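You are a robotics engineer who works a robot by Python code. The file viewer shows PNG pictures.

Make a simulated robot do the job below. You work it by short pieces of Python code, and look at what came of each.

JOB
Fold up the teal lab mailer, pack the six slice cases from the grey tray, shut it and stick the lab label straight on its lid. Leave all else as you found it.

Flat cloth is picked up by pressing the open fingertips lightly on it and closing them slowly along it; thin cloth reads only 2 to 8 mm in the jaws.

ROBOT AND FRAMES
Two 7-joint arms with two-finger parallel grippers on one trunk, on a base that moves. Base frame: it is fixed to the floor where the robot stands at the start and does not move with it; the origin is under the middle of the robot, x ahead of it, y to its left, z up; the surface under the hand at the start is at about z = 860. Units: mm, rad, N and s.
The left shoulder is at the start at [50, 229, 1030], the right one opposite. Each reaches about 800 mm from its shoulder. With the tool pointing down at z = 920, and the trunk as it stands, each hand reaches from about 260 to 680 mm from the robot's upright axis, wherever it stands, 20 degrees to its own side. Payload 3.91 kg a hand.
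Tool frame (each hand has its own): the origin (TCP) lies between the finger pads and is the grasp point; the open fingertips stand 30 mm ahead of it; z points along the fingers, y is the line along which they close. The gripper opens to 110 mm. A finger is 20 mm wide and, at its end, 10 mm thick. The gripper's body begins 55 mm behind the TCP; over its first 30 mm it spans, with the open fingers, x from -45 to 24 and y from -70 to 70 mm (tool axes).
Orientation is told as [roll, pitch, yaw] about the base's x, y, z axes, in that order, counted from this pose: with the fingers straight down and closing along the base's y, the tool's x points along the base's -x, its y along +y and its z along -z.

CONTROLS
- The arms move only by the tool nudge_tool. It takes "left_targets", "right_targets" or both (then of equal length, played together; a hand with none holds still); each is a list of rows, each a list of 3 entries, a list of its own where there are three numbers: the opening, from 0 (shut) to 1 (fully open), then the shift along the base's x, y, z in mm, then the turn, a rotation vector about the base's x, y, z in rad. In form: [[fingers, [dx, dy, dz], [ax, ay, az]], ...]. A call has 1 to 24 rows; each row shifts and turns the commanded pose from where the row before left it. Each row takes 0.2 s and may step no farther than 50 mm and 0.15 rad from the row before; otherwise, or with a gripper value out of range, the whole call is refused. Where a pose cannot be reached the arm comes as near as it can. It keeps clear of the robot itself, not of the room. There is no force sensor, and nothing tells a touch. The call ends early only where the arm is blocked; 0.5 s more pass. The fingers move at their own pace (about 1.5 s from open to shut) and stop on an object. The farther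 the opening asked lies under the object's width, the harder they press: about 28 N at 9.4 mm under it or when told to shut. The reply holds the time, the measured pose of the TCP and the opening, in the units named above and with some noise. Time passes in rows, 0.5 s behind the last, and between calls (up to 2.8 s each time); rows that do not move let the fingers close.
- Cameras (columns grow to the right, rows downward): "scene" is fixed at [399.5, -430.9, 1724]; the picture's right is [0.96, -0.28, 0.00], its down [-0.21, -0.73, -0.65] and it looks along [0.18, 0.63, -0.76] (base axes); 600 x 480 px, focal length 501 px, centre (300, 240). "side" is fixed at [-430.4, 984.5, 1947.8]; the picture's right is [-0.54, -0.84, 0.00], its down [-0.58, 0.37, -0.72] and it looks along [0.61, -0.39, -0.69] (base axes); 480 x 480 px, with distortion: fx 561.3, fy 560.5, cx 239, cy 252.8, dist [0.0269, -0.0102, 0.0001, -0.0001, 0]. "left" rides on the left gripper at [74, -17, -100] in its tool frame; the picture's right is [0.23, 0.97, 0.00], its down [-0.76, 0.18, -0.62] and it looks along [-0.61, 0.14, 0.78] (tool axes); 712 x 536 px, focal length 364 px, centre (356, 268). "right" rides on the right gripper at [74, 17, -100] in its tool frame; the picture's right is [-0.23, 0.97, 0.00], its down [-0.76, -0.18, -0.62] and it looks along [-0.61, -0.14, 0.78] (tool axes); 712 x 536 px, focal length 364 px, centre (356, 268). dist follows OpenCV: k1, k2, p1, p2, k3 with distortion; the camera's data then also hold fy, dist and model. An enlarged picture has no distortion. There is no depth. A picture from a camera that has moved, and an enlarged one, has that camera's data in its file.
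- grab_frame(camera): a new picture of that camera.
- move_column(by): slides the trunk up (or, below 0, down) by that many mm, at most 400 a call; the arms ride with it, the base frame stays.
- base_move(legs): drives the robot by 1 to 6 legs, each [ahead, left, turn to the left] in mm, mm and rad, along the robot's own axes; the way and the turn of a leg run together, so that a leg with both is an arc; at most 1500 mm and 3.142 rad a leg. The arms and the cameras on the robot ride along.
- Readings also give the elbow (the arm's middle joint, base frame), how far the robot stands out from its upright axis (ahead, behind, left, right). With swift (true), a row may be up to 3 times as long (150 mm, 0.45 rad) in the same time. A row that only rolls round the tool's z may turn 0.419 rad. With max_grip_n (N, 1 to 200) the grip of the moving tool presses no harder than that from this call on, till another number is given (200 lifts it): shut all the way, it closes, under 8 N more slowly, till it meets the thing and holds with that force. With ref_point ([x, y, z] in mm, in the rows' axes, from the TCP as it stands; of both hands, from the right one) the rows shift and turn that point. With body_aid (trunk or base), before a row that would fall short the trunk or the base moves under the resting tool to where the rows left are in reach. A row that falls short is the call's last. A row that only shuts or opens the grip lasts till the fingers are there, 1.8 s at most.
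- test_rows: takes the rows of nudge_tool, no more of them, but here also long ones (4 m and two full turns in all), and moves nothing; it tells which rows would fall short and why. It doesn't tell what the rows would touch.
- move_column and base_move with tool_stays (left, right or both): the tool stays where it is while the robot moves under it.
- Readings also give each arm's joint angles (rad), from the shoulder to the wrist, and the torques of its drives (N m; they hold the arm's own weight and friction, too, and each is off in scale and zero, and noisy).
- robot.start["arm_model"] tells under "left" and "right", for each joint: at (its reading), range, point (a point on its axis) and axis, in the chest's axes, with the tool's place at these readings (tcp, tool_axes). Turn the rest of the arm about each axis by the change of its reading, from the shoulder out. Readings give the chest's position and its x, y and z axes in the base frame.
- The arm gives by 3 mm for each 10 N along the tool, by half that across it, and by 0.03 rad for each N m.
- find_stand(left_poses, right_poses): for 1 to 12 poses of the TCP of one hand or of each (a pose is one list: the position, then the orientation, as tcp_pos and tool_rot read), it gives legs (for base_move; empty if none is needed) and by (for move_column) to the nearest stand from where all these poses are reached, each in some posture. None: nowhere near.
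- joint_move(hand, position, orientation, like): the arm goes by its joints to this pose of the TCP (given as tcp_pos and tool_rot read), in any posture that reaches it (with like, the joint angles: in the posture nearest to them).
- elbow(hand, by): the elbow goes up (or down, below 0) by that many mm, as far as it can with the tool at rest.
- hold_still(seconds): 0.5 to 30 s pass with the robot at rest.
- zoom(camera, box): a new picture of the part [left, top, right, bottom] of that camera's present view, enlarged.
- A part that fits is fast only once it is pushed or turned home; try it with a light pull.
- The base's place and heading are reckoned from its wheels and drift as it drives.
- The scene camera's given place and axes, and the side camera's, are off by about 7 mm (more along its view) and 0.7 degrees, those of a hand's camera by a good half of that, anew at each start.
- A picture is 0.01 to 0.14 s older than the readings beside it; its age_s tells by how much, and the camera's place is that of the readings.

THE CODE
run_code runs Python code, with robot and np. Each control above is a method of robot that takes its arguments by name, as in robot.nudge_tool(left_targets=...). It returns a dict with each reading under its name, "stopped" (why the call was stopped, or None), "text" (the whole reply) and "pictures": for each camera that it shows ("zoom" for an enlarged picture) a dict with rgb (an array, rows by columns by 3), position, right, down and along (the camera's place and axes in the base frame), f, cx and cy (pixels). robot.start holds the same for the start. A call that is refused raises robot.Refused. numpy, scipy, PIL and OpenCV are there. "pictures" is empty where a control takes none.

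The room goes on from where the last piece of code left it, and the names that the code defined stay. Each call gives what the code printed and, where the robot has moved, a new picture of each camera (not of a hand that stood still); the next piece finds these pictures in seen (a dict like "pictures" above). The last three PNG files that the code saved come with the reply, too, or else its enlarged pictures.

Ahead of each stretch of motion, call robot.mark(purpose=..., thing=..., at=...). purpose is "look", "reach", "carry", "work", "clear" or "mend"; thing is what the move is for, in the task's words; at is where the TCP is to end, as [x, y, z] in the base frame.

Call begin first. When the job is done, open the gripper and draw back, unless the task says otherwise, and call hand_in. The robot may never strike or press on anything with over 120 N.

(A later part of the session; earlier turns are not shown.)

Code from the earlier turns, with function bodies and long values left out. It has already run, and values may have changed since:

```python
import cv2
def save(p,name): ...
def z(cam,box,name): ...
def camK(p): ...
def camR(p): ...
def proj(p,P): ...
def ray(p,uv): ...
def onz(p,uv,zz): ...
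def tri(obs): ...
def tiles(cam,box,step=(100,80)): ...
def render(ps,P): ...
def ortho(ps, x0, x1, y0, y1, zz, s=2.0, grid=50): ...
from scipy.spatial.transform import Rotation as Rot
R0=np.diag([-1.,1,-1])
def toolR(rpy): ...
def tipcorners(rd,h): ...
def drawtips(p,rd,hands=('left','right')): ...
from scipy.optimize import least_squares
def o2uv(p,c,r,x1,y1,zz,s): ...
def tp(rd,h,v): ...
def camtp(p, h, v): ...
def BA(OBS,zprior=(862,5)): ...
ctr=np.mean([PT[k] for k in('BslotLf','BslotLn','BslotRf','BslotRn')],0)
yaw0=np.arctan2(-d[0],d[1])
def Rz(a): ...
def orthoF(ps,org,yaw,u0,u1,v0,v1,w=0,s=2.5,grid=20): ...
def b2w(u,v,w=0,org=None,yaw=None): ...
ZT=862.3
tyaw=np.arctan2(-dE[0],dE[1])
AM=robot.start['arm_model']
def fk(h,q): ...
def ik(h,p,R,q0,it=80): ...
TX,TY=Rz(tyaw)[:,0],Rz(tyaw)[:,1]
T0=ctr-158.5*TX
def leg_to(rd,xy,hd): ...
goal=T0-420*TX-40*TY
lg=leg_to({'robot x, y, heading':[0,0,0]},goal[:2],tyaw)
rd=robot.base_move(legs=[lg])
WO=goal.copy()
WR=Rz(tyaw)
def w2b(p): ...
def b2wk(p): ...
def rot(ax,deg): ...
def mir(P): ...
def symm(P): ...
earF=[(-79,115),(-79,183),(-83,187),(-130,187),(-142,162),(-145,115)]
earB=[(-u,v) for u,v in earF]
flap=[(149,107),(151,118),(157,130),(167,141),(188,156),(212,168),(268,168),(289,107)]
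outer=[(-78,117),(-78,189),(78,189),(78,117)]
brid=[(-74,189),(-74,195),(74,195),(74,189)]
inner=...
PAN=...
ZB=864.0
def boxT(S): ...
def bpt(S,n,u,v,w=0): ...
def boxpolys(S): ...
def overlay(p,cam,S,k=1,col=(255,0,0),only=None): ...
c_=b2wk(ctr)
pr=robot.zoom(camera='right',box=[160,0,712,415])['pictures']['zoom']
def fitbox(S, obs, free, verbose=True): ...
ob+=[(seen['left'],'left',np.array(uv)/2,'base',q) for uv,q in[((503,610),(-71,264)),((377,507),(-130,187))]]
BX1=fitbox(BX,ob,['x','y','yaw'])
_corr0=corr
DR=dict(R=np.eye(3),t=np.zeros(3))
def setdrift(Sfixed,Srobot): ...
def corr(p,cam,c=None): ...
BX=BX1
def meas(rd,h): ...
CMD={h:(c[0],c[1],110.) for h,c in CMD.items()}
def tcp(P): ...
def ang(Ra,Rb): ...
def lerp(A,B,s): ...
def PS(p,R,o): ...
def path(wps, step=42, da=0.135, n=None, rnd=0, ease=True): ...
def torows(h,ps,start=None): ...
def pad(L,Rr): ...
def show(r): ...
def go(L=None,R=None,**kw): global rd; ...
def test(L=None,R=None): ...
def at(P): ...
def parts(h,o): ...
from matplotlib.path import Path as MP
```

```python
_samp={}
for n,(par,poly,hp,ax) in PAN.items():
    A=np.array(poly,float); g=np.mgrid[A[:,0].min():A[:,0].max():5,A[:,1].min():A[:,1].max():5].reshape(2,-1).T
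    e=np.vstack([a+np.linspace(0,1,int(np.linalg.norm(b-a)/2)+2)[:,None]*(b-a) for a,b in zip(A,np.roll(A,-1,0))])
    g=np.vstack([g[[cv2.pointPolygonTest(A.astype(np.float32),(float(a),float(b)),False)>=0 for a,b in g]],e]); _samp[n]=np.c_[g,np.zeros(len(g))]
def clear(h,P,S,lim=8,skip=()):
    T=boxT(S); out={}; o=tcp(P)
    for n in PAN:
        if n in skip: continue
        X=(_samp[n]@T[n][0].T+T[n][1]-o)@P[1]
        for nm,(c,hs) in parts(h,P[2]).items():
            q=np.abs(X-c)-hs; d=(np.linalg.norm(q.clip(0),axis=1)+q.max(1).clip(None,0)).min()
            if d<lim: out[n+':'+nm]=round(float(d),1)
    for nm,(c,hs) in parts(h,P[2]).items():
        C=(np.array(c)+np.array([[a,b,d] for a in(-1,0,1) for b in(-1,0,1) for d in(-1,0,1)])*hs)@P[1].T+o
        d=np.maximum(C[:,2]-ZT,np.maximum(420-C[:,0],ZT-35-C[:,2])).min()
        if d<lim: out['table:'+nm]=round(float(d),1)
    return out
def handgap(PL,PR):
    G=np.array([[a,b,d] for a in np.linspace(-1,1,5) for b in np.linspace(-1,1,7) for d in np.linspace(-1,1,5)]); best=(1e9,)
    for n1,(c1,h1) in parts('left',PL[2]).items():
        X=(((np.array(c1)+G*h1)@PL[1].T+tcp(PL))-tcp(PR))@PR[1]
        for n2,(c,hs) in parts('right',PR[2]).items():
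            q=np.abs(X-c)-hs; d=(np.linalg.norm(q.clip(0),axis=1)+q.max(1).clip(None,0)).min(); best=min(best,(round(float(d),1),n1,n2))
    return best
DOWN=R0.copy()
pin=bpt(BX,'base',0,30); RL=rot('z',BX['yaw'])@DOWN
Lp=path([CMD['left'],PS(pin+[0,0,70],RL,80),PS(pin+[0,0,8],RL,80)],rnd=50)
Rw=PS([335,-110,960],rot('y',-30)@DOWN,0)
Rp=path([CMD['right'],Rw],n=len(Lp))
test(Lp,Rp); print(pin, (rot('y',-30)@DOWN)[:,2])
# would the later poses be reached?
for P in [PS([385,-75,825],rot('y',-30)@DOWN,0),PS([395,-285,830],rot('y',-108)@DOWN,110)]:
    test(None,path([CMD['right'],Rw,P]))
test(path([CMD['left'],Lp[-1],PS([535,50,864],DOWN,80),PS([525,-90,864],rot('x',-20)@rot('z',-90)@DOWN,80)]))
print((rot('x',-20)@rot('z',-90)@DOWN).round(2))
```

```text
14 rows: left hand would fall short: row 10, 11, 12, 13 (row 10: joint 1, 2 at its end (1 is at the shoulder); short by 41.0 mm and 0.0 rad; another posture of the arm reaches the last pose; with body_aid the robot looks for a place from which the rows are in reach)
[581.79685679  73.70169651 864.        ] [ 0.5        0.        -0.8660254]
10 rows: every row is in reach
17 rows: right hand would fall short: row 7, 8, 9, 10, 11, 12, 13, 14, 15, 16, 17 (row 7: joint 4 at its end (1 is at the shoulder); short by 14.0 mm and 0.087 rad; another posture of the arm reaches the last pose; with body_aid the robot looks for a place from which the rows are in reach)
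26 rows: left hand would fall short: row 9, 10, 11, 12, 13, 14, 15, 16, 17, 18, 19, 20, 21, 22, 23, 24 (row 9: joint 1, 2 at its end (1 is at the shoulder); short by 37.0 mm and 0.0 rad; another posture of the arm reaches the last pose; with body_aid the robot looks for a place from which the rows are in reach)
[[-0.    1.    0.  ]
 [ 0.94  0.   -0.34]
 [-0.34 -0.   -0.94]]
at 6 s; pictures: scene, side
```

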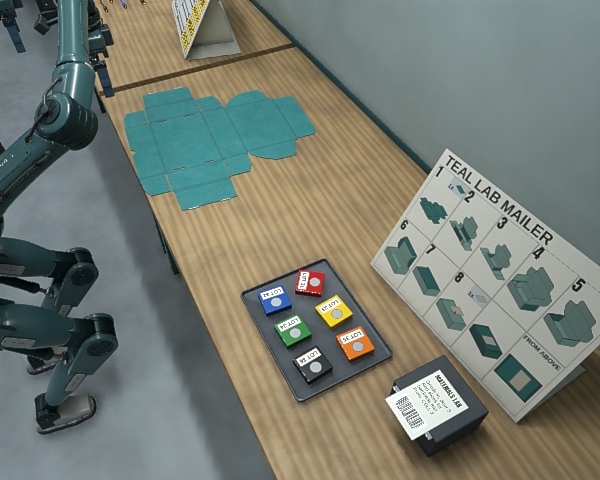

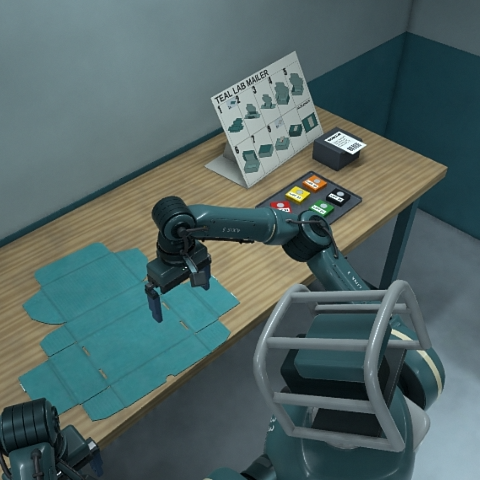

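```python
def chain(h,ps,q,cz,cxy=(0,0),pr=True):
    out=[]
    for P in ps:
        q,ep,er,pts=ik(h,tcp(P)-[cxy[0],cxy[1],cz],P[1],q); out.append(q)
        if pr: print(h,P[0].round(),'q',q.round(2),'err %.0f %.2f'%(ep,er),'elbow',(pts[3]+[cxy[0],cxy[1],cz]).round(),'wrist',(pts[5]+[cxy[0],cxy[1],cz]).round())
    return out
Ls=[PS(pin+[0,0,50],RL,80),PS([535,50,864],DOWN,80),PS([525,-90,864],rot('z',-90)@DOWN,80),PS([525,-90,864],rot('x',-20)@rot('z',-90)@DOWN,80),PS([455,60,864],DOWN,80)]
Rs=[Rw,PS([385,-75,825],rot('y',-30)@DOWN,0),PS([395,-285,830],rot('y',-108)@DOWN,110),PS([395,-200,910],rot('z',15)@rot('y',-50)@DOWN,110),PS([400,-270,830],rot('z',90)@rot('y',-30)@DOWN,0)]
for cz in(1130,1200):
    print(cz); qL=chain('left',Ls,[1.3,.6,.9,.9,1.5,-1.4,.5],cz); qR=chain('right',Rs,[.8,.8,-1.3,1.8,-1.2,1.3,-1.8],cz)
```

```text
1130
left [582.  74. 914.] q [ 1.49  0.2  -1.38  1.    1.41 -1.67  0.7 ] err 0 0.00 elbow [ 357.  272. 1108.] wrist [ 582.   74. 1134.]
left [535.  50. 864.] q [ 1.46  0.26 -1.55  1.24  1.47 -1.53  0.99] err 0 0.00 elbow [ 353.  289. 1097.] wrist [ 535.   50. 1084.]
left [525. -90. 864.] q [ 1.48 -0.18 -1.58  0.83  1.5  -1.52 -0.56] err 0 0.00 elbow [ 350.  154. 1102.] wrist [ 525.  -90. 1084.]
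left [525. -90. 864.] q [ 1.37  0.08 -1.45  1.13  1.53 -1.28 -0.56] err 0 0.00 elbow [ 355.  233. 1072.] wrist [ 525.  -15. 1071.]
left [455.  60. 864.] q [ 1.49  0.42 -1.61  1.66  1.49 -1.5   1.24] err 0 0.00 elbow [ 340.  337. 1105.] wrist [ 455.   60. 1084.]
right [ 335. -110.  960.] q [ 1.95  0.62 -1.8   2.49 -1.9   1.5  -1.17] err 23 0.07 elbow [ 296. -394. 1224.] wrist [ 245. -105. 1155.]
right [385. -75. 825.] q [ 1.55  0.47 -2.    2.26 -2.38  1.43 -1.17] err 0 0.00 elbow [ 335. -352. 1115.] wrist [ 275.  -75. 1016.]
right [ 395. -285.  830.] q [ 1.47 -0.38 -2.55  2.31 -2.44  1.99  0.72] err 252 1.20 elbow [ 330. -103. 1085.] wrist [ 89. -50. 914.]
right [ 395. -200.  910.] q [ 1.21  1.35 -1.62  2.49 -2.8   1.08 -1.83] err 53 0.12 elbow [ 133. -527. 1098.] wrist [ 261. -261. 1039.]
right [ 400. -270.  830.] q [ 0.58  1.2  -0.73  1.86 -1.43  1.3  -2.98] err 0 1.28 elbow [ 131. -513. 1035.] wrist [ 400. -380. 1021.]
1200
left [582.  74. 914.] q [ 1.29  0.17 -1.23  0.97  1.17 -1.64  0.66] err 0 0.00 elbow [ 348.  262. 1120.] wrist [ 582.   74. 1134.]
left [535.  50. 864.] q [ 1.28  0.23 -1.48  1.18  1.3  -1.48  0.94] err 0 0.00 elbow [ 344.  280. 1115.] wrist [ 535.   50. 1084.]
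left [525. -90. 864.] q [ 1.31 -0.22 -1.53  0.73  1.33 -1.45 -0.61] err 0 0.00 elbow [ 339.  142. 1125.] wrist [ 525.  -90. 1084.]
left [525. -90. 864.] q [ 1.21  0.04 -1.4   1.04  1.39 -1.23 -0.64] err 0 0.00 elbow [ 342.  223. 1094.] wrist [ 525.  -15. 1071.]
left [455.  60. 864.] q [ 1.29  0.4  -1.57  1.6   1.31 -1.47  1.21] err 0 0.00 elbow [ 331.  332. 1118.] wrist [ 455.   60. 1084.]
right [ 335. -110.  960.] q [ 1.7   0.59 -1.93  2.49 -2.23  1.54 -1.11] err 18 0.05 elbow [ 317. -386. 1229.] wrist [ 241. -106. 1148.]
right [385. -75. 825.] q [ 1.34  0.46 -2.04  2.14 -2.59  1.39 -1.19] err 0 0.00 elbow [ 326. -350. 1126.] wrist [ 275.  -75. 1016.]
right [ 395. -285.  830.] q [ 1.23 -0.03 -2.55  1.9  -2.84  1.99  0.2 ] err 194 0.96 elbow [ 336. -207. 1080.] wrist [175. -47. 883.]
right [ 395. -200.  910.] q [ 0.44  1.23 -1.09  2.49 -2.84  1.04 -1.93] err 35 0.21 elbow [ 111. -515. 1096.] wrist [ 231. -243. 1054.]
right [ 400. -270.  830.] q [ 0.44  1.1  -0.72  1.75 -1.54  1.22 -2.98] err 0 1.37 elbow [ 129. -500. 1070.] wrist [ 400. -379. 1021.]
at 6 s; pictures: none, as the robot has not moved
```

```python
LO,HI=np.array(AM['left']['range']).T
def aik(h,P,cz,psi,wb=-1,cxy=(0,0)):
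    # psi: elbow swivel in deg, 0 = down, 90 = outward
    s=1 if h=='left' else -1
    Sh=np.array([50+cxy[0],229*s+cxy[1],cz]); Wc=tcp(P)-190*P[1][:,2]; D=Wc-Sh; d=np.linalg.norm(D)
    l1=np.hypot(20,310); l2=np.hypot(20,300); c=(d*d-l1*l1-l2*l2)/(2*l1*l2)
    if abs(c)>1: return None
    q4=np.arccos(c)+np.arctan2(20,310)+np.arctan2(20,300)
    R4=Rot.from_rotvec([0,-q4,0]).as_matrix(); e0=np.array([20,0,-310.]); w0=e0+R4@np.array([-20,0,-300.])
    def fr(w,e):
        w=w/np.linalg.norm(w); e=e-(e@w)*w; e/=np.linalg.norm(e); return np.c_[w,e,np.cross(w,e)]
    ref=np.array([-.3,0,-1.]); ed=rot(D,psi*s)@fr(D,ref)[:,1]
    Rs=fr(D,ed)@fr(w0,e0).T
    a,b,c=Rot.from_matrix(Rs).as_euler('YXZ'); q=[-a,s*b,s*c,q4]
    a,b,c=Rot.from_matrix((Rs@R4).T@P[1]@DOWN.T).as_euler('ZYZ')
    if wb>0: a,b,c=a+np.pi,-b,c+np.pi
    wrap=lambda x:(x+np.pi)%(2*np.pi)-np.pi
    return np.array(q+[wrap(s*a),-b,wrap(s*c)]),Sh+Rs@e0
def posture(h,P,cz,psis=(0,20,40,60,80,100),wb=-1,cxy=(0,0)):
    print(h,P[0].round(),P[1][:,2].round(2))
    for psi in psis:
        r=aik(h,P,cz,psi,wb,cxy)
        if r is None: print('   out of reach'); break
        q,e=r; m=np.minimum(q-LO,HI-q); print('   ',psi,q.round(2),'margin %.2f j%d'%(m.min(),m.argmin()+1),e.round())
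import warnings; warnings.filterwarnings('ignore')
for P in Ls: posture('left',P,1180,(40,60,80))
for P in Rs: posture('right',P,1180,(20,40,60,80))
q,_=aik('right',Rs[1],1180,60); print(fk('right',q)[0]+[0,0,1180],tcp(Rs[1]))
```

```text
left [582.  74. 914.] [ 0.  0. -1.]
    40 [ 1.1   0.02 -0.69  0.99  0.65 -1.9   0.5 ] margin 0.11 j6 [ 333.  223. 1053.]
    60 [ 1.22  0.13 -1.01  0.99  0.99 -1.77  0.62] margin 0.23 j6 [ 345.  252. 1084.]
    80 [ 1.37  0.19 -1.34  0.99  1.31 -1.62  0.68] margin 0.39 j6 [ 353.  269. 1124.]
left [535.  50. 864.] [ 0.  0. -1.]
    40 [ 0.92  0.04 -0.74  1.2   0.62 -1.89  0.7 ] margin 0.11 j6 [ 306.  228. 1004.]
    60 [ 1.07  0.16 -1.04  1.2   0.95 -1.75  0.85] margin 0.26 j6 [ 326.  262. 1041.]
    80 [ 1.26  0.23 -1.37  1.2   1.24 -1.57  0.94] margin 0.43 j6 [ 343.  281. 1089.]
left [525. -90. 864.] [ 0.  0. -1.]
    40 [ 1.05 -0.33 -0.79  0.77  0.54 -1.74 -0.78] margin 0.07 j2 [ 308.  115. 1050.]
    60 [ 1.16 -0.25 -1.08  0.77  0.87 -1.66 -0.68] margin 0.15 j2 [ 325.  134. 1071.]
    80 [ 1.29 -0.21 -1.38  0.77  1.2  -1.54 -0.61] margin 0.19 j2 [ 338.  145. 1100.]
left [525. -90. 864.] [ 0.   -0.34 -0.94]
    40 [ 0.94 -0.11 -0.79  1.07  0.82 -1.58 -0.77] margin 0.29 j2 [ 305.  181. 1010.]
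    60 [ 1.08 -0.   -1.08  1.07  1.12 -1.43 -0.67] margin 0.40 j2 [ 327.  210. 1042.]
    80 [ 1.24  0.05 -1.39  1.07  1.4  -1.26 -0.61] margin 0.45 j2 [ 345.  226. 1083.]
left [455.  60. 864.] [ 0.  0. -1.]
    40 [ 0.74  0.15 -0.75  1.62  0.65 -2.04  0.87] margin -0.03 j6 [269. 262. 962.]
    60 [ 0.94  0.31 -1.04  1.62  0.96 -1.86  1.06] margin 0.15 j6 [ 299.  306. 1011.]
    80 [ 1.19  0.4  -1.37  1.62  1.22 -1.63  1.18] margin 0.38 j6 [ 324.  330. 1074.]
right [ 335. -110.  960.] [ 0.5   0.   -0.87]
    20 [ 0.27  0.03 -0.65  2.56 -0.18 -2.32  0.51] margin -0.32 j6 [ 147. -227.  885.]
    40 [ 0.49  0.28 -0.8   2.56  0.23 -2.32  0.98] margin -0.31 j6 [ 203. -301.  920.]
    60 [ 0.76  0.49 -1.02  2.56  0.57 -2.18  1.38] margin -0.18 j6 [ 253. -359.  984.]
    80 [ 1.12  0.62 -1.32  2.56  0.8  -1.97  1.68] margin -0.05 j4 [ 290. -392. 1069.]
right [385. -75. 825.] [ 0.5   0.   -0.87]
    20 [ 0.07  0.14 -0.69  2.18 -0.19 -1.73  0.66] margin 0.27 j6 [  86. -260.  873.]
    40 [ 0.29  0.35 -0.92  2.18  0.02 -1.76  0.97] margin 0.25 j6 [ 147. -321.  900.]
    60 [ 0.59  0.5  -1.22  2.18  0.23 -1.72  1.29] margin 0.29 j6 [ 211. -361.  950.]
    80 [ 0.93  0.56 -1.57  2.18  0.41 -1.62  1.59] margin 0.34 j4 [ 270. -376. 1017.]
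right [ 395. -285.  830.] [0.95 0.   0.31]
    20 [-0.5   0.21 -0.02  1.65 -2.89 -0.74  3.08] margin -0.08 j7 [ -79. -293.  905.]
    40 [-0.46  0.46 -0.28  1.65 -2.43 -0.87  2.76] margin 0.24 j7 [ -58. -361.  921.]
    60 [-0.34  0.69 -0.59  1.65 -2.09 -1.07  2.56] margin 0.44 j7 [ -16. -417.  942.]
    80 [-0.08  0.86 -1.01  1.65 -1.81 -1.31  2.46] margin 0.54 j7 [  43. -454.  966.]
right [ 395. -200.  910.] [ 0.74  0.2  -0.64]
    20 [-0.27  0.33 -0.05  2.52  0.29 -1.33  0.09] margin -0.01 j4 [  -8. -328.  891.]
    40 [-0.22  0.65 -0.19  2.52  0.29 -1.23  0.43] margin -0.01 j4 [  15. -415.  933.]
    60 [-0.08  0.97 -0.42  2.52  0.24 -1.14  0.78] margin -0.01 j4 [  54. -480.  997.]
    80 [ 0.38  1.23 -0.95  2.52  0.17 -1.07  1.15] margin -0.01 j4 [ 105. -515. 1073.]
right [ 400. -270.  830.] [ 0.    0.5  -0.87]
    20 [ 0.18  0.46  0.12  1.79  1.04 -1.94 -1.35] margin 0.06 j6 [ 120. -369.  912.]
    40 [ 0.18  0.73 -0.11  1.79  1.28 -1.69 -1.24] margin 0.32 j6 [ 112. -434.  955.]
    60 [ 0.29  0.99 -0.41  1.79  1.49 -1.42 -1.19] margin 0.59 j6 [ 118. -483. 1015.]
    80 [ 0.66  1.2  -0.97  1.79  1.71 -1.14 -1.2 ] margin 0.72 j4 [ 137. -512. 1085.]
[369.94812954 -75.04789179 850.95907049] [370.         -75.         850.98076211]
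at 6 s; pictures: none, as the robot has not moved
```

```python
robot.mark(purpose='reach',thing='teal lab mailer',at=at(CMD['left']))
rd=robot.move_column(by=210,tool_stays='both'); show(rd)
for h in CMD: m=meas(rd,h); CMD[h]=(m[0],m[1],110.)
Rw=PS([345,-120,915],rot('y',-30)@DOWN,110)
posture('right',Rw,1240,(40,60,80))
Lp=path([CMD['left'],PS(pin+[0,0,70],RL,80),PS(pin+[0,0,8],RL,80)],rnd=50)
test(Lp,path([CMD['right'],Rw],n=len(Lp)))
```

```text
left tip [ 262.1  382.3 1064. ] err [-0.7 -0.8 -0.1] rot err [0. 0. 0.] open 110.1 elbow [-1.00e+00  5.21e+02  1.32e+03] q [0.69, 1.94, -0.66, 2.37, 1.81, -1.42, 0.55]
right tip [ 418.4   14.7 1101.7] err [ 0.5 -0.  -0.2] rot err [0. 0. 0.] open 110.3 elbow [ 352. -278. 1292.] q [1.74, 0.22, -1.52, 1.63, -1.4, 1.65, -1.72]
t 9.3 chest [ 7.0000e-01 -1.0000e-01  1.2387e+03] stopped None
right [ 345. -120.  915.] [ 0.5   0.   -0.87]
    40 [ 0.19  0.47 -0.83  2.42  0.05 -1.85  0.94] margin 0.09 j4 [ 116. -357.  965.]
    60 [ 0.5   0.65 -1.14  2.42  0.24 -1.8   1.28] margin 0.09 j4 [ 182. -403. 1019.]
    80 [ 0.91  0.73 -1.54  2.42  0.41 -1.69  1.6 ] margin 0.09 j4 [ 244. -420. 1090.]
14 rows: every row is in reach
at 9 s; pictures: scene, side
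```

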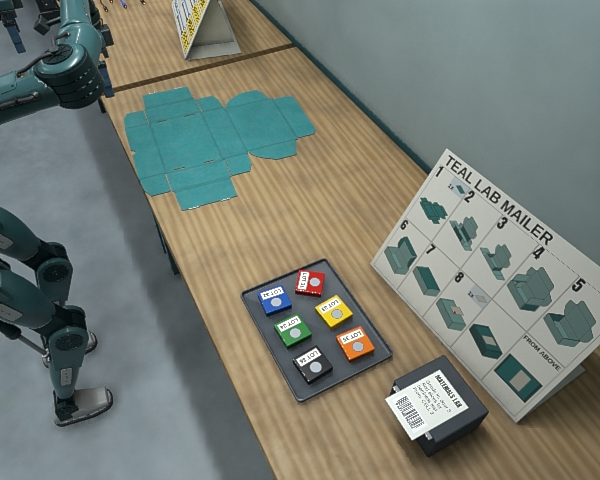

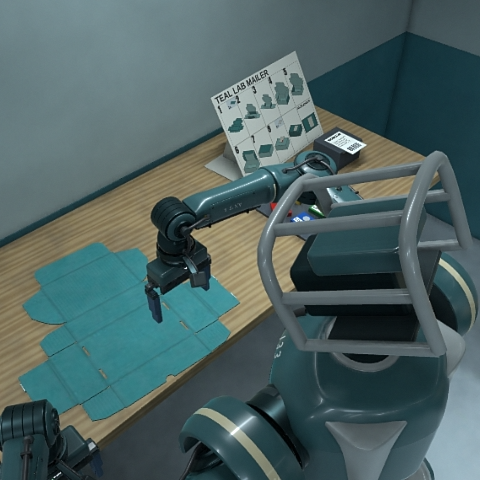

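```python
def jmove(h,P,like):
    global rd
    rpy=Rot.from_matrix(WR@P[1]@R0.T).as_euler('xyz')
    rd=robot.joint_move(hand=h,position=w2b(tcp(P)).tolist(),orientation=rpy.tolist(),like=[float(v) for v in like])
    CMD[h]=(P[0],P[1],CMD[h][2]); print(rd['text'].splitlines()[0]); show(rd)
Rw=PS([355,-75,925],rot('y',-30)@DOWN,110)
q,_=aik('right',Rw,1239,60); print(q.round(2))
robot.mark(purpose='reach',thing='front wall of the teal lab mailer',at=at(Rw))
try: jmove('right',Rw,q)
except robot.Refused as e: print('refused',e)
```

```text
[ 0.63  0.49 -1.22  2.33  0.27 -1.89  1.34]
t: 14.3
left tip [ 261.8  383.7 1065.5] err [-0.2  1.4  1.5] rot err [0. 0. 0.] open 110.1 elbow [   0.  526. 1324.] q [0.7, 1.93, -0.67, 2.37, 1.81, -1.42, 0.55]
right tip [354.1 -74.8 925.4] err [-0.9  0.2  0.4] rot err [-0.1  0.3 -0.2] open 110.3 elbow [ 229. -361. 1023.] q [0.67, 0.5, -1.27, 2.33, 0.3, -1.88, 1.39]
t 14.3 chest [ 1.3000e+00 -3.0000e-01  1.2407e+03] stopped None
at 14 s; pictures: scene, right, side
```

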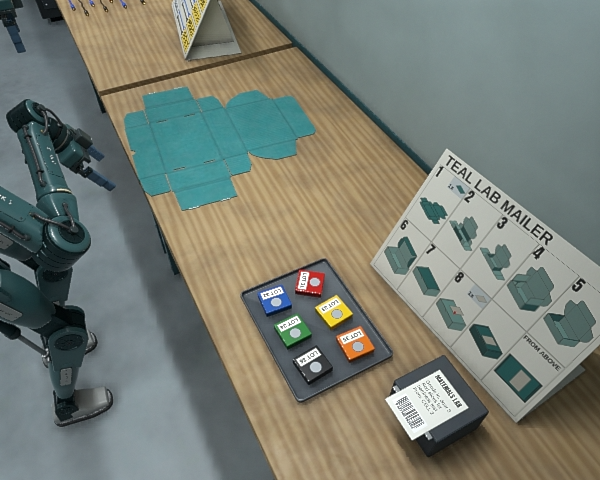

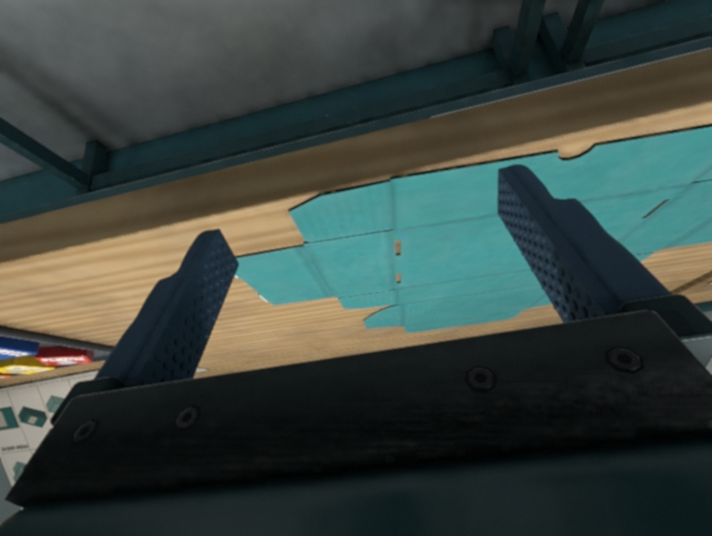

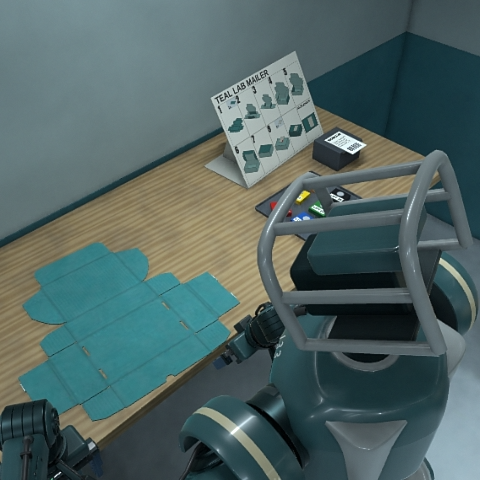

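```python
pr2=robot.zoom(camera='right',box=[230,110,712,360])['pictures']['zoom']
save(overlay(pr2,'right',BX,2),'a1.png')
```

```text
at 14 s; pictures: a1.png
```

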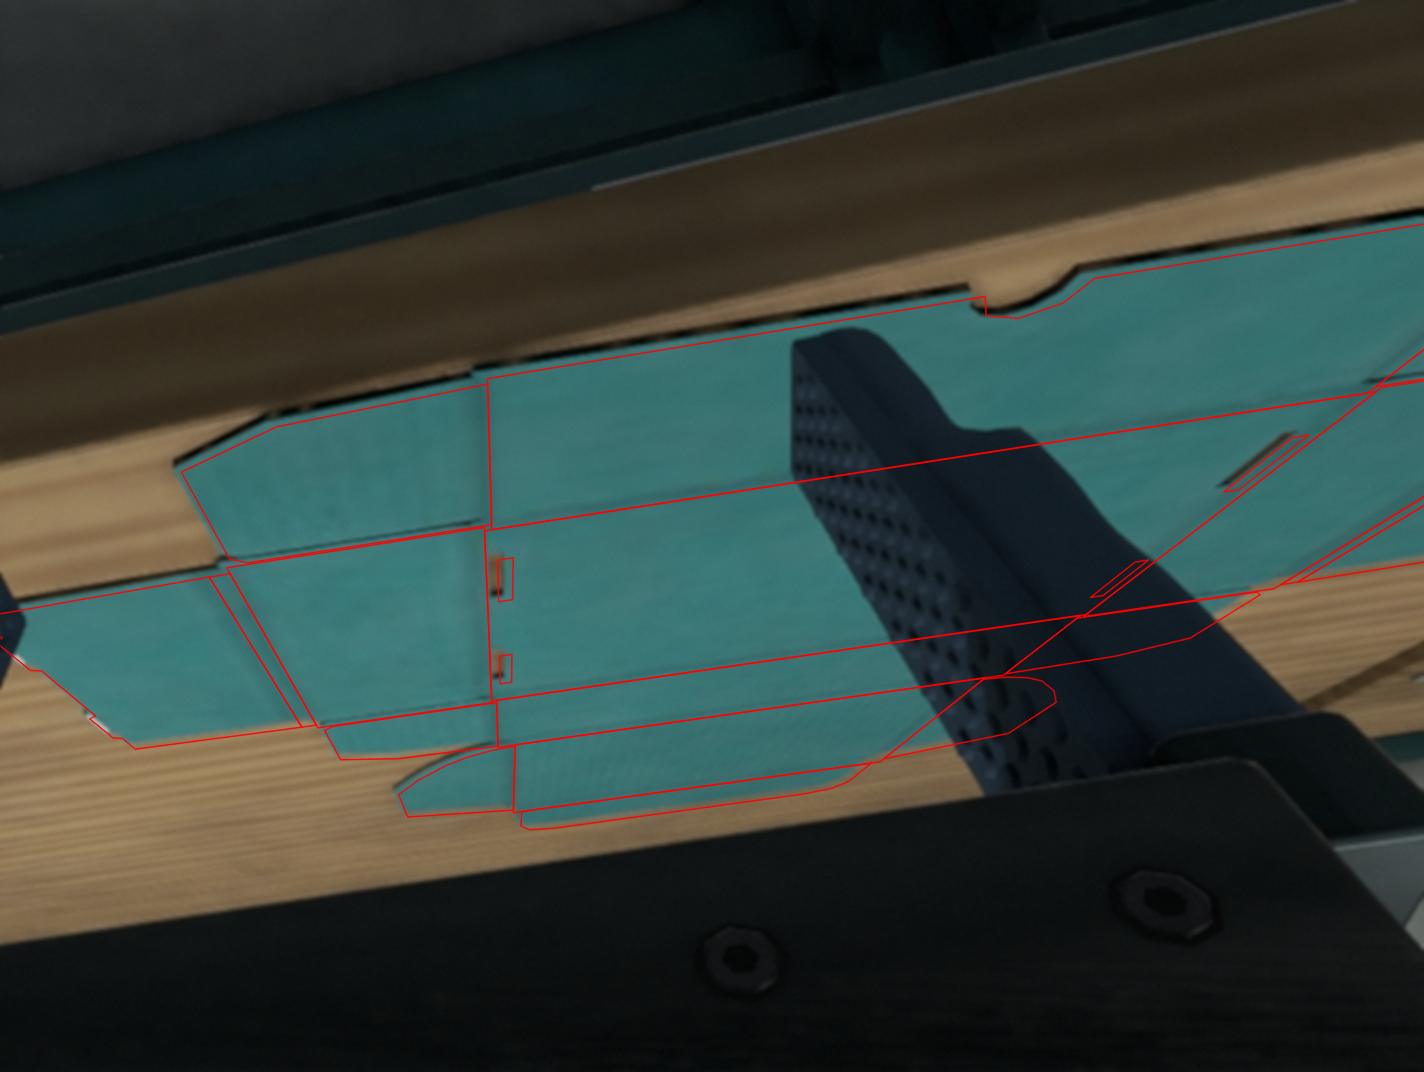

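```python
ZB=862.0; ZT=860.3
pin=bpt(BX,'base',0,30)
Lp=path([CMD['left'],PS(pin+[0,0,75],RL,80),PS(pin+[0,0,10],RL,80)],rnd=50)+[PS(pin+[0,0,2],RL,80),PS(pin+[0,0,-4],RL,80)]
robot.mark(purpose='reach',thing='floor of the teal lab mailer',at=at(Lp[-1]))
go(L=Lp); print(rd['left_joint torques'])
```

```text
left tip [582.4  75.2 862.4] err [0.6 1.4 4.4] rot err [0.  0.  0.3] open 79.7 elbow [ 339.  245. 1120.] q [1.15, 0.11, -1.24, 0.82, 1.08, -1.48, 0.58]
right tip [354.1 -74.3 925.7] err [-0.9  0.7  0.7] rot err [-0.2  0.1 -0.1] open 110.3 elbow [ 233. -361. 1024.] q [0.68, 0.5, -1.28, 2.33, 0.31, -1.88, 1.4]
t 18.0 chest [ 1.0000e+00 -1.0000e+00  1.2392e+03] stopped None
[15.99, -1.57, 1.56, 1.86, -0.13, 0.75, -0.02]
at 18 s; pictures: scene, left, side
```

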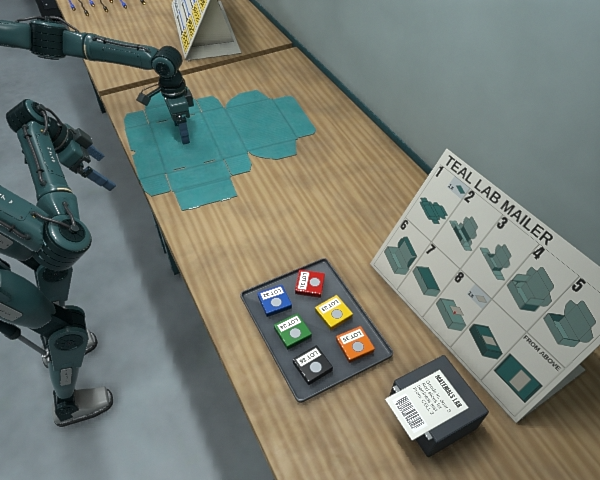

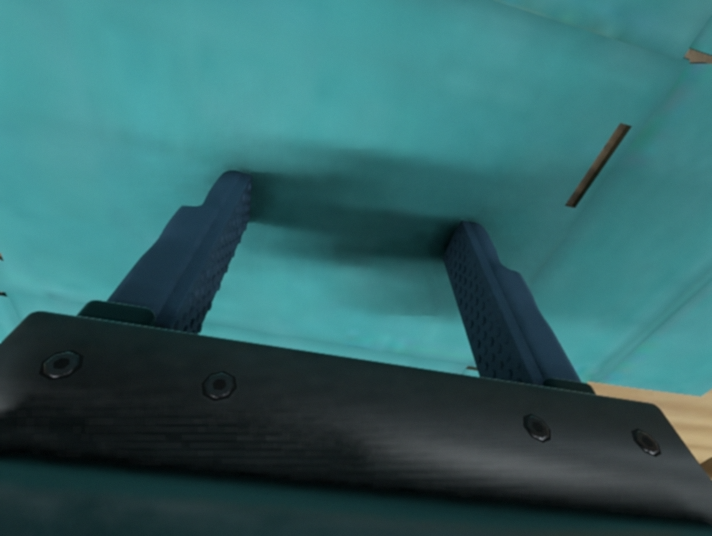

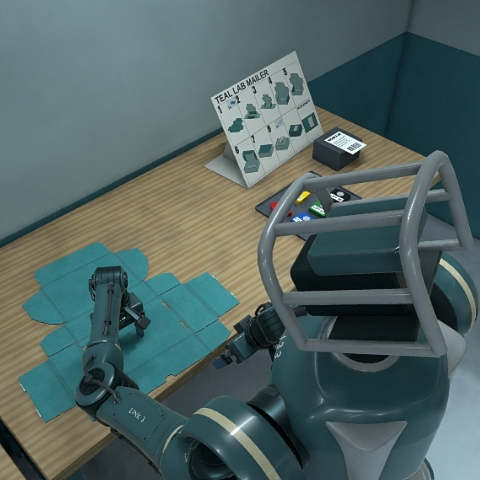

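```python
BXt=dict(x=527,y=58,yaw=0)
Lp=path([CMD['left'],PS(bpt(BXt,'base',0,30)+[0,0,-4],DOWN,80)],step=14)
RF=rot('y',-30)@DOWN
Rp=path([CMD['right'],PS([358,-75,850],RF,110),PS([383,-75,820],RF,110)],rnd=20,n=len(Lp))
robot.mark(purpose='work',thing='teal lab mailer: slide its front wall over the table edge',at=at(Lp[-1]))
go(Lp,Rp)
```

```text
left tip [527.3  88.8 862.9] err [0.3 0.8 4.9] rot err [-0.  -0.2 -0. ] open 80.1 elbow [ 318.  304. 1102.] q [1.07, 0.3, -1.26, 1.23, 1.07, -1.54, 0.86]
right tip [381.9 -75.  819.8] err [-1.1 -0.  -0.2] rot err [-0.2  0.1 -0.1] open 110.3 elbow [ 211. -366. 1011.] q [0.59, 0.52, -1.38, 2.04, 0.16, -1.54, 1.4]
t 19.7 chest [ 1.3000e+00 -1.2000e+00  1.2392e+03] stopped None
at 20 s; pictures: scene, right, left, side
```

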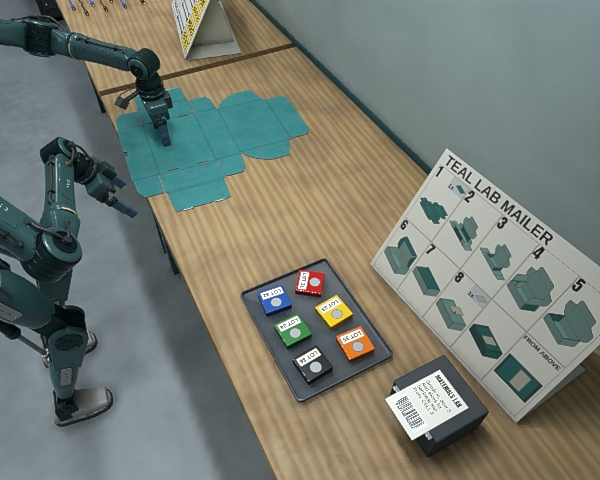

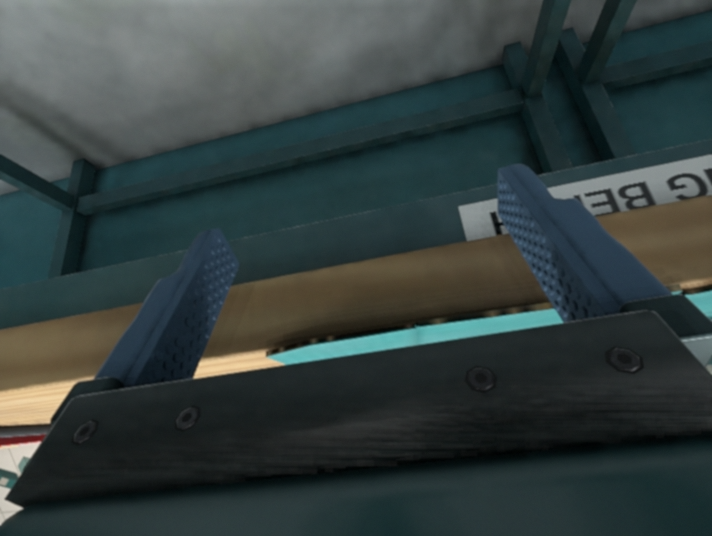

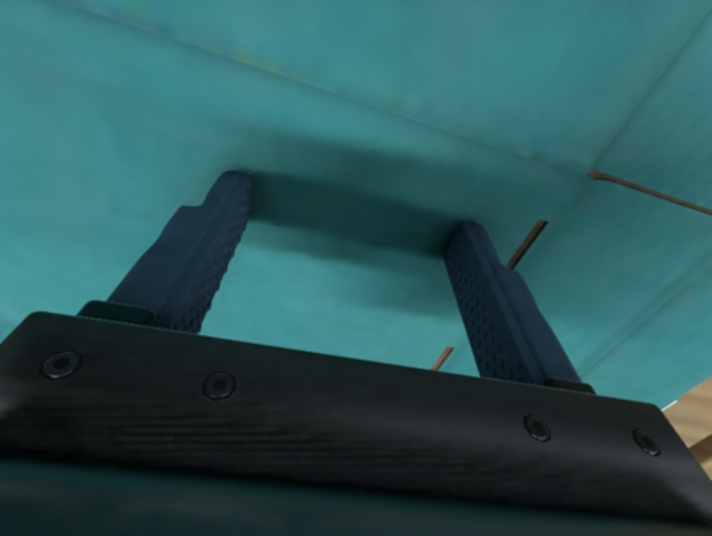

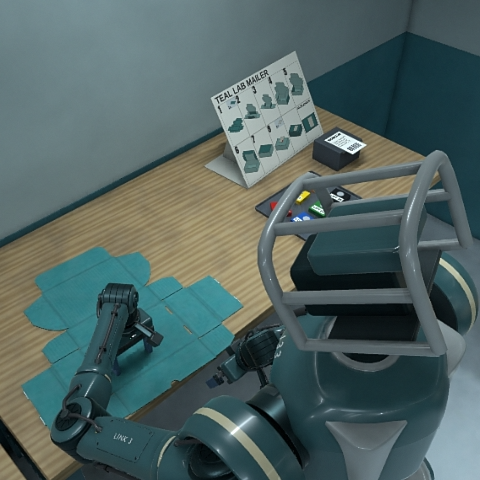

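```python
def zoomat(cam,Pw,half):
    p=seen[cam] if cam in seen else robot.grab_frame(camera=cam)['pictures'][cam]
    c=corr(p,cam); Pb=w2b(Pw); u,v=proj(c,Pb)[0]; H,W=p['rgb'].shape[:2]
    hw=half*c['f']/((Pb-c['position'])@c['along']); hw=min(max(hw,W/12),W/2); hh=hw*H/W
    u=np.clip(u,hw,W-hw); v=np.clip(v,hh,H-hh)
    return robot.zoom(camera=cam,box=[int(u-hw),int(v-hh),int(u+hw),int(v+hh)])['pictures']['zoom']
def tealness(im):
    f=im.astype(np.float32)+4; return cv2.GaussianBlur((f[...,1]+f[...,2]-2*f[...,0])/f.sum(2),(0,0),.8)
def autofit(S,pics,free,only=None,rng=(25,10,5,3),verbose=True):
    # fit free outer edges where teal meets something not teal
    S=dict(S); TN=[tealness(p['rgb']) for p,c in pics]
    for rg in rng:
        data=[]; T=boxT(S)
        for (p,cam),tn in zip(pics,TN):
            c=corr(p,cam); H,W=tn.shape; br=p['rgb'].astype(np.float32).mean(2)
            for n,(par,poly,hp,ax) in PAN.items():
                if only and n not in only: continue
                A=np.array(poly,float); cen=A.mean(0)
                for a,b in zip(A,np.roll(A,-1,0)):
                    Ln=np.linalg.norm(b-a)
                    if Ln<12: continue
                    for s in (np.arange(int(Ln/9))+.5)/int(Ln/9):
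                        q=a+s*(b-a); P=w2b(np.array([[*q,0],[*(q+(b-a)/Ln),0],[*cen,0]])@T[n][0].T+T[n][1])
                        dep=(P[0]-c['position'])@c['along']
                        if dep<30: continue
                        uv=proj(c,P); t=uv[1]-uv[0]; t/=np.linalg.norm(t); nn=np.array([-t[1],t[0]]); nn*=-np.sign(nn@(uv[2]-uv[0]))
                        k=c['f']/dep; ds=np.arange(-rg*k-4,rg*k+4,.5); X=(uv[0]-.5+ds[:,None]*nn).astype(np.float32)
                        if X.min()<0 or X[:,0].max()>W-1 or X[:,1].max()>H-1: continue
                        v=cv2.remap(tn,X[:,:1],X[:,1:],cv2.INTER_LINEAR)[:,0]; bb=cv2.remap(br,X[:,:1],X[:,1:],cv2.INTER_LINEAR)[:,0]
                        m=7; cand=[i for i in range(m,len(v)-m-1) if v[i]>=.12>v[i+1] and v[i-m]>.22 and v[i+m]<.05 and bb[i-m]>55]
                        if not cand: continue
                        i=min(cand,key=lambda i:abs(ds[i])); d=ds[i]+.5*(v[i]-.12)/(v[i]-v[i+1])
                        data.append((c,n,q,uv[0]+d*nn,nn,k))
        def f(x):
            S2=dict(S); S2.update(zip(free,x)); T=boxT(S2)
            return np.array([(proj(c,w2b(T[n][0]@np.r_[q,0]+T[n][1]))[0]-uv)@nn/k for c,n,q,uv,nn,k in data])
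        s=least_squares(f,[S.get(k,ZB if k=='z' else 0) for k in free],loss='cauchy',f_scale=max(.7,rg/6)); S.update({k:round(float(v),2) for k,v in zip(free,s.x)})
    if verbose: print({k:S[k] for k in free},'n',len(data),'med',np.median(np.abs(s.fun)).round(2))
    return S
def views(S,half=330,cams=('scene','side'),dz=0):
    cpt=np.vstack(list(boxpolys(S).values())); cpt=(cpt.min(0)+cpt.max(0))/2
    return [(zoomat(c,cpt+[0,0,dz],half),c) for c in cams]
G=dict(x=555,y=55,yaw=-5)
V=views(G)
for v in V: autofit(G,[v],['x','y','yaw'])
BX=autofit(G,V,['x','y','yaw'])
save(np.hstack([overlay(p,c,BX,1.5) for p,c in V]),'a1.png'); save(overlay(seen['left'],'left',BX,1.5),'a2.png')
```

```text
{'x': 561.0, 'y': 49.37, 'yaw': -3.93} n 163 med 0.42
{'x': 561.78, 'y': 46.77, 'yaw': -3.93} n 165 med 0.64
{'x': 561.07, 'y': 47.92, 'yaw': -3.93} n 326 med 0.71
at 20 s; pictures: a1.png, a2.png
```

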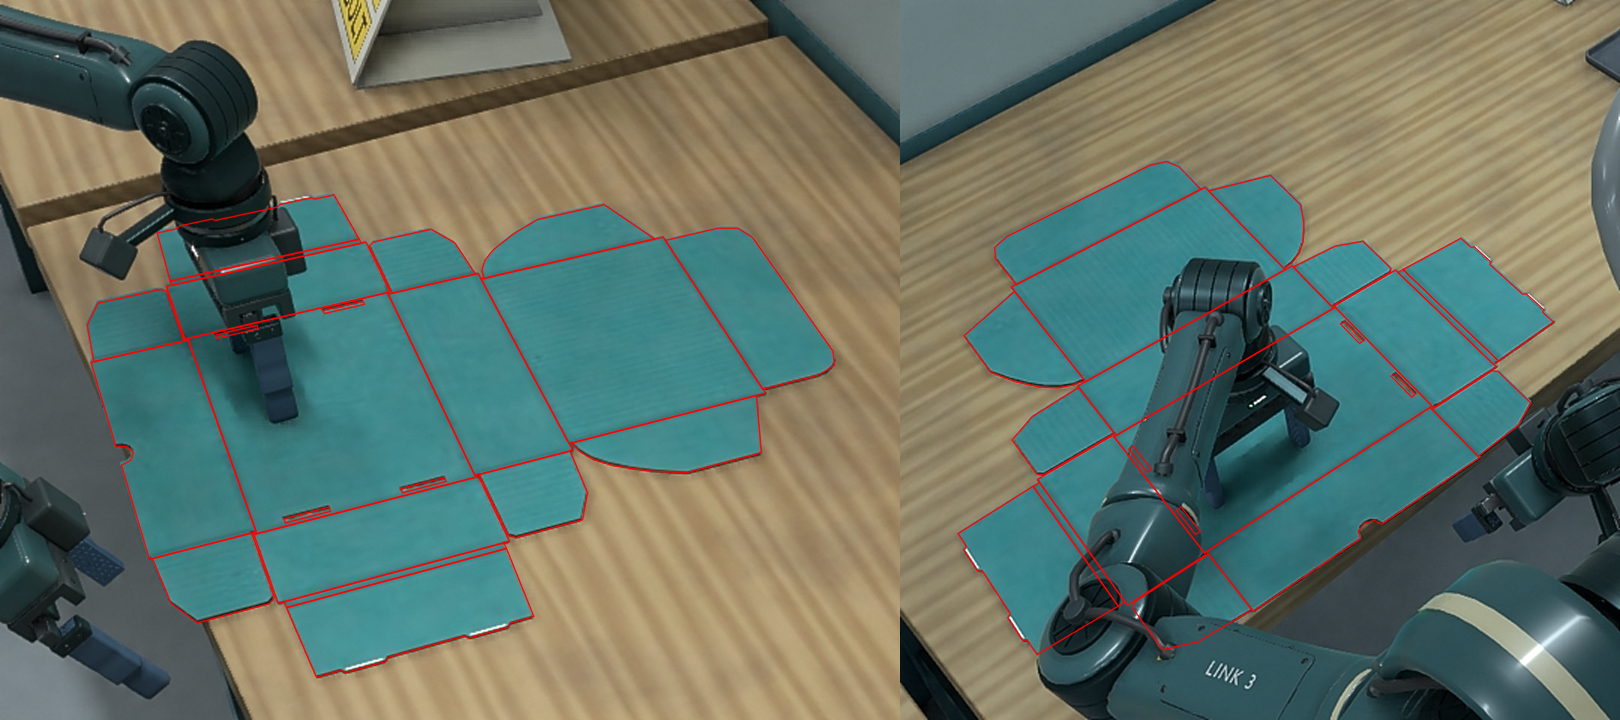

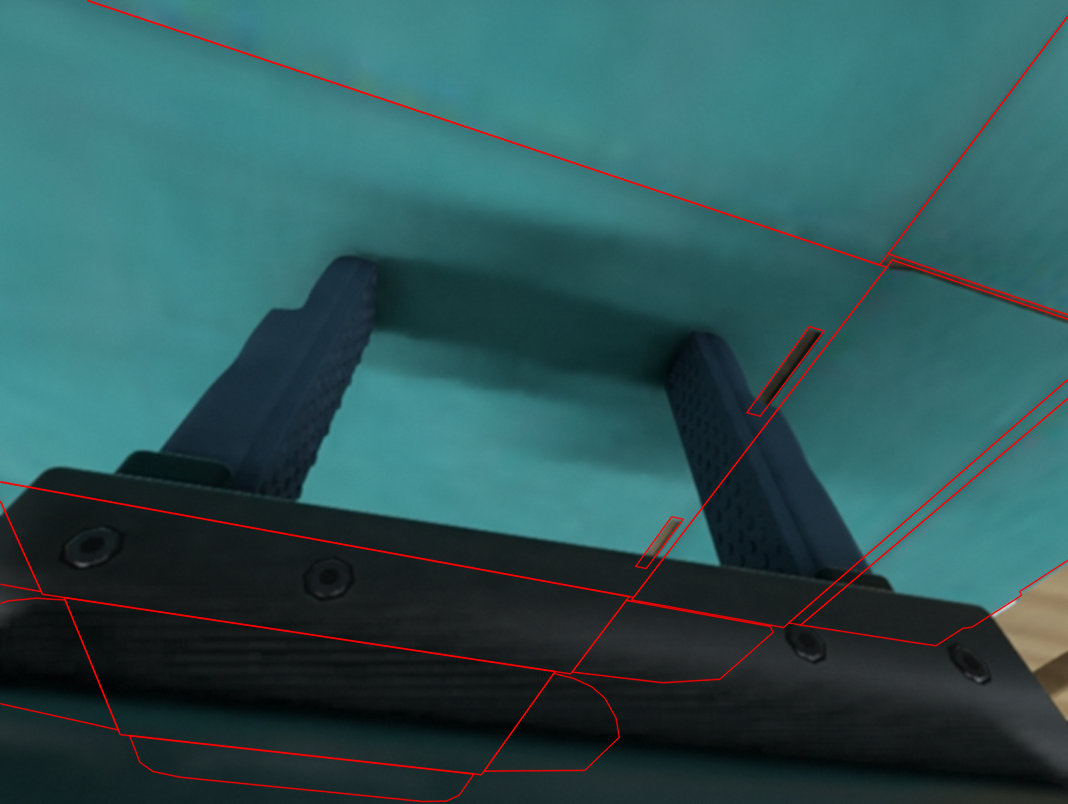

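```python
print(rd['left_joint torques'])
p0=CMD['left'][0]; p1=bpt(BX,'base',35,32); RL=rot('z',BX['yaw'])@DOWN
Lp=[PS([p0[0],p0[1],866],DOWN,80),PS([p0[0]+25,p0[1]-4,871],DOWN,80),PS([p1[0]-10,p1[1],870],RL,80),PS(p1+[0,0,3],RL,80),PS(p1+[0,0,-2],RL,80)]
e=PS(p1+[-28,4,-2],DOWN,80)
Lp+=path([Lp[-1],e],n=9,ease=False)
robot.mark(purpose='mend',thing='teal lab mailer: slide its front wall over the table edge',at=at(Lp[-1]))
go(Lp); print(rd['left_joint torques'])
G=dict(x=545,y=50,yaw=-2); V=views(G); BX=autofit(G,V,['x','y','yaw'])
```

```text
[14.19, -0.37, 1.53, 1.65, 0.32, -0.62, -0.01]
left tip [570.4  82.6 863.2] err [0.2 1.2 3.2] rot err [-0.  -0.1 -0.1] open 80.1 elbow [ 331.  263. 1117.] q [1.14, 0.18, -1.27, 0.94, 1.1, -1.49, 0.71]
right tip [381.8 -75.3 820. ] err [-1.2 -0.3 -0. ] rot err [-0.2  0.1 -0.1] open 110.3 elbow [ 211. -369. 1010.] q [0.59, 0.53, -1.38, 2.04, 0.16, -1.54, 1.4]
t 23.1 chest [ 1.4000e+00 -1.0000e+00  1.2392e+03] stopped None
[16.14, -1.26, 1.66, 1.54, 0.26, -0.48, 0.06]
{'x': 551.32, 'y': 48.22, 'yaw': -3.36} n 291 med 0.61
at 23 s; pictures: scene, left, side, 093_zoom.png, 094_zoom.png
```

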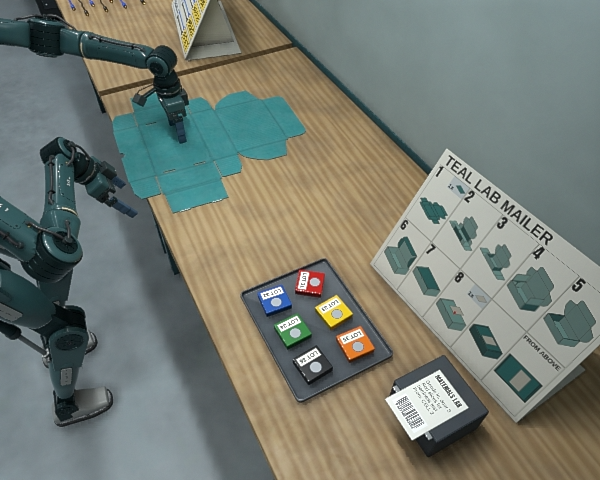

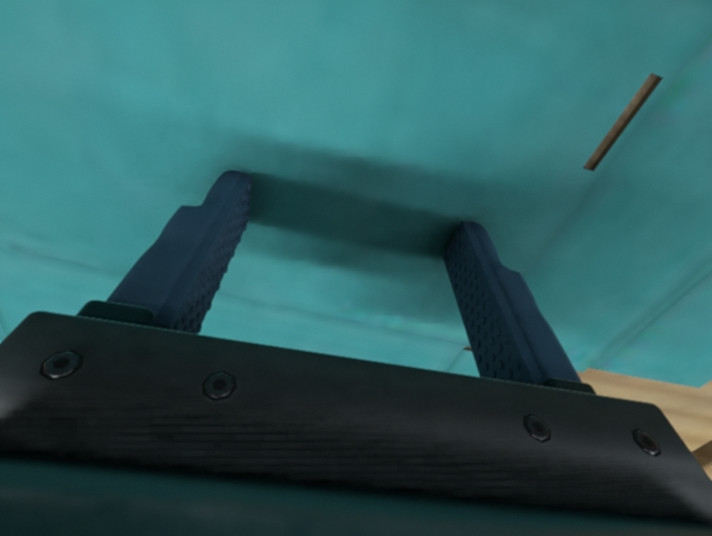

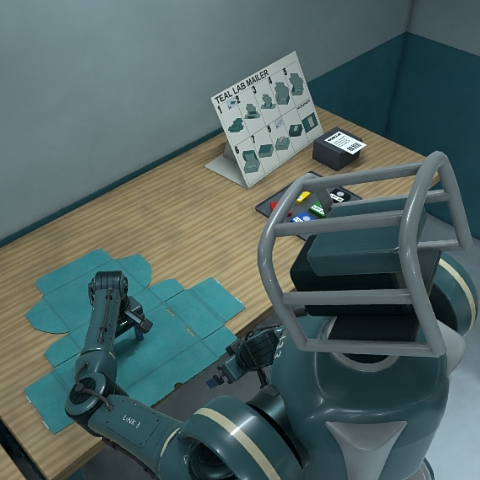

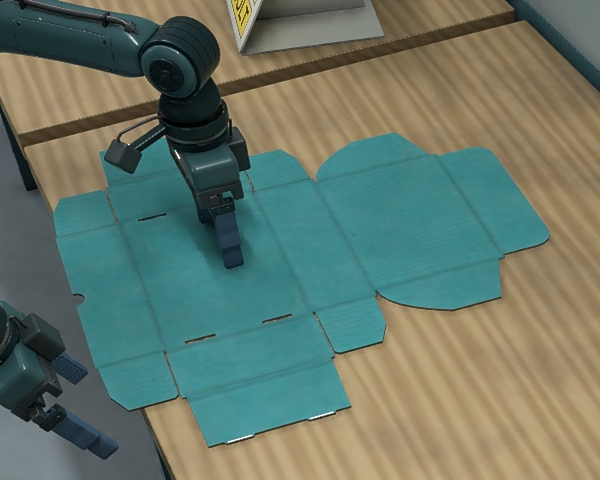

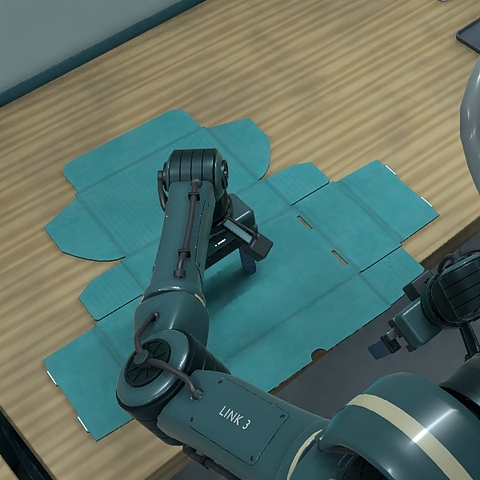

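```python
def bf(S,u,v,w=0): return np.array([S['x'],S['y'],ZB])+rot('z',S['yaw'])@np.array([u,v,w],float)
def front_pose(S,th,vc=-136,c=22):
    Rb=rot('y',-30)@DOWN; t=np.radians(th); rad=np.array([-np.cos(t),0,np.sin(t)]); nout=np.array([-np.sin(t),0,-np.cos(t)])
    hinge=np.array([-76,vc,-.8])
    K=hinge+71*rad+.8*nout+c*Rb[:,2] if th<=60 else hinge+(71-c)*rad+.8*nout
    return PS(bf(S,*(K+10*Rb[:,0])),rot('z',S['yaw'])@Rb,110)
P0=front_pose(BX,0); P0=PS(P0[0]+[-1,0,-8],P0[1],110)
ths=[0,10,22,35,48,60,74,88,100,111,120,120,105,88,72]
Rp=[P0]+[front_pose(BX,t) for t in ths]
for t,P in zip([0]+ths,Rp): print(t,P[0].round(),clear('right',P,{**BX,'front':t}),handgap(CMD['left'],P))
test(None,Rp)
```

```text
0 [398. -79. 828.] {'front:tip+': 6.8, 'front:fing+': 4.7} (109.3, 'cam', 'body')
0 [399. -79. 836.] {'front:tip+': 0.8, 'front:fing+': 2.6} (105.2, 'cam', 'body')
10 [400. -79. 849.] {'front:tip+': 0.9, 'front:fing+': 2.7, 'table:tip+': 7.7} (99.8, 'cam', 'body')
22 [404. -79. 863.] {'front:tip+': 1.0, 'front:fing+': 2.8, 'table:tip+': 7.7} (93.0, 'cam', 'body')
35 [411. -80. 877.] {'front:tip+': 1.1, 'front:fing+': 3.0} (85.6, 'cam', 'body')
48 [422. -80. 889.] {'front:tip+': 1.2, 'front:fing+': 3.1, 'earFR:tip-': 6.2} (78.2, 'cam', 'body')
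60 [434. -81. 898.] {'front:tip+': 1.2, 'front:fing+': 3.3, 'earFR:tip-': 4.2} (71.0, 'cam', 'body')
74 [445. -82. 903.] {'front:tip+': 1.7, 'front:fing+': 6.9, 'earFR:tip-': 4.1} (65.5, 'cam', 'body')
88 [456. -82. 905.] {'front:tip+': 2.0, 'earFR:tip-': 4.1} (61.3, 'cam', 'body')
100 [467. -83. 905.] {'front:tip+': 2.1, 'earFR:tip-': 4.1} (59.3, 'cam', 'body')
111 [476. -84. 902.] {'front:tip+': 1.8, 'earFR:tip-': 4.0} (58.9, 'cam', 'body')
120 [483. -84. 899.] {'front:tip+': 1.5, 'earFR:tip-': 4.0} (57.9, 'cam', 'blk+')
120 [483. -84. 899.] {'front:tip+': 1.5, 'earFR:tip-': 4.0} (57.9, 'cam', 'blk+')
105 [471. -83. 904.] {'front:tip+': 2.0, 'earFR:tip-': 4.0} (59.0, 'cam', 'body')
88 [456. -82. 905.] {'front:tip+': 2.0, 'earFR:tip-': 4.1} (61.3, 'cam', 'body')
72 [443. -82. 903.] {'front:tip+': 1.6, 'front:fing+': 6.2, 'earFR:tip-': 4.1} (66.2, 'cam', 'body')
16 rows: every row is in reach
at 23 s; pictures: scene, side
```

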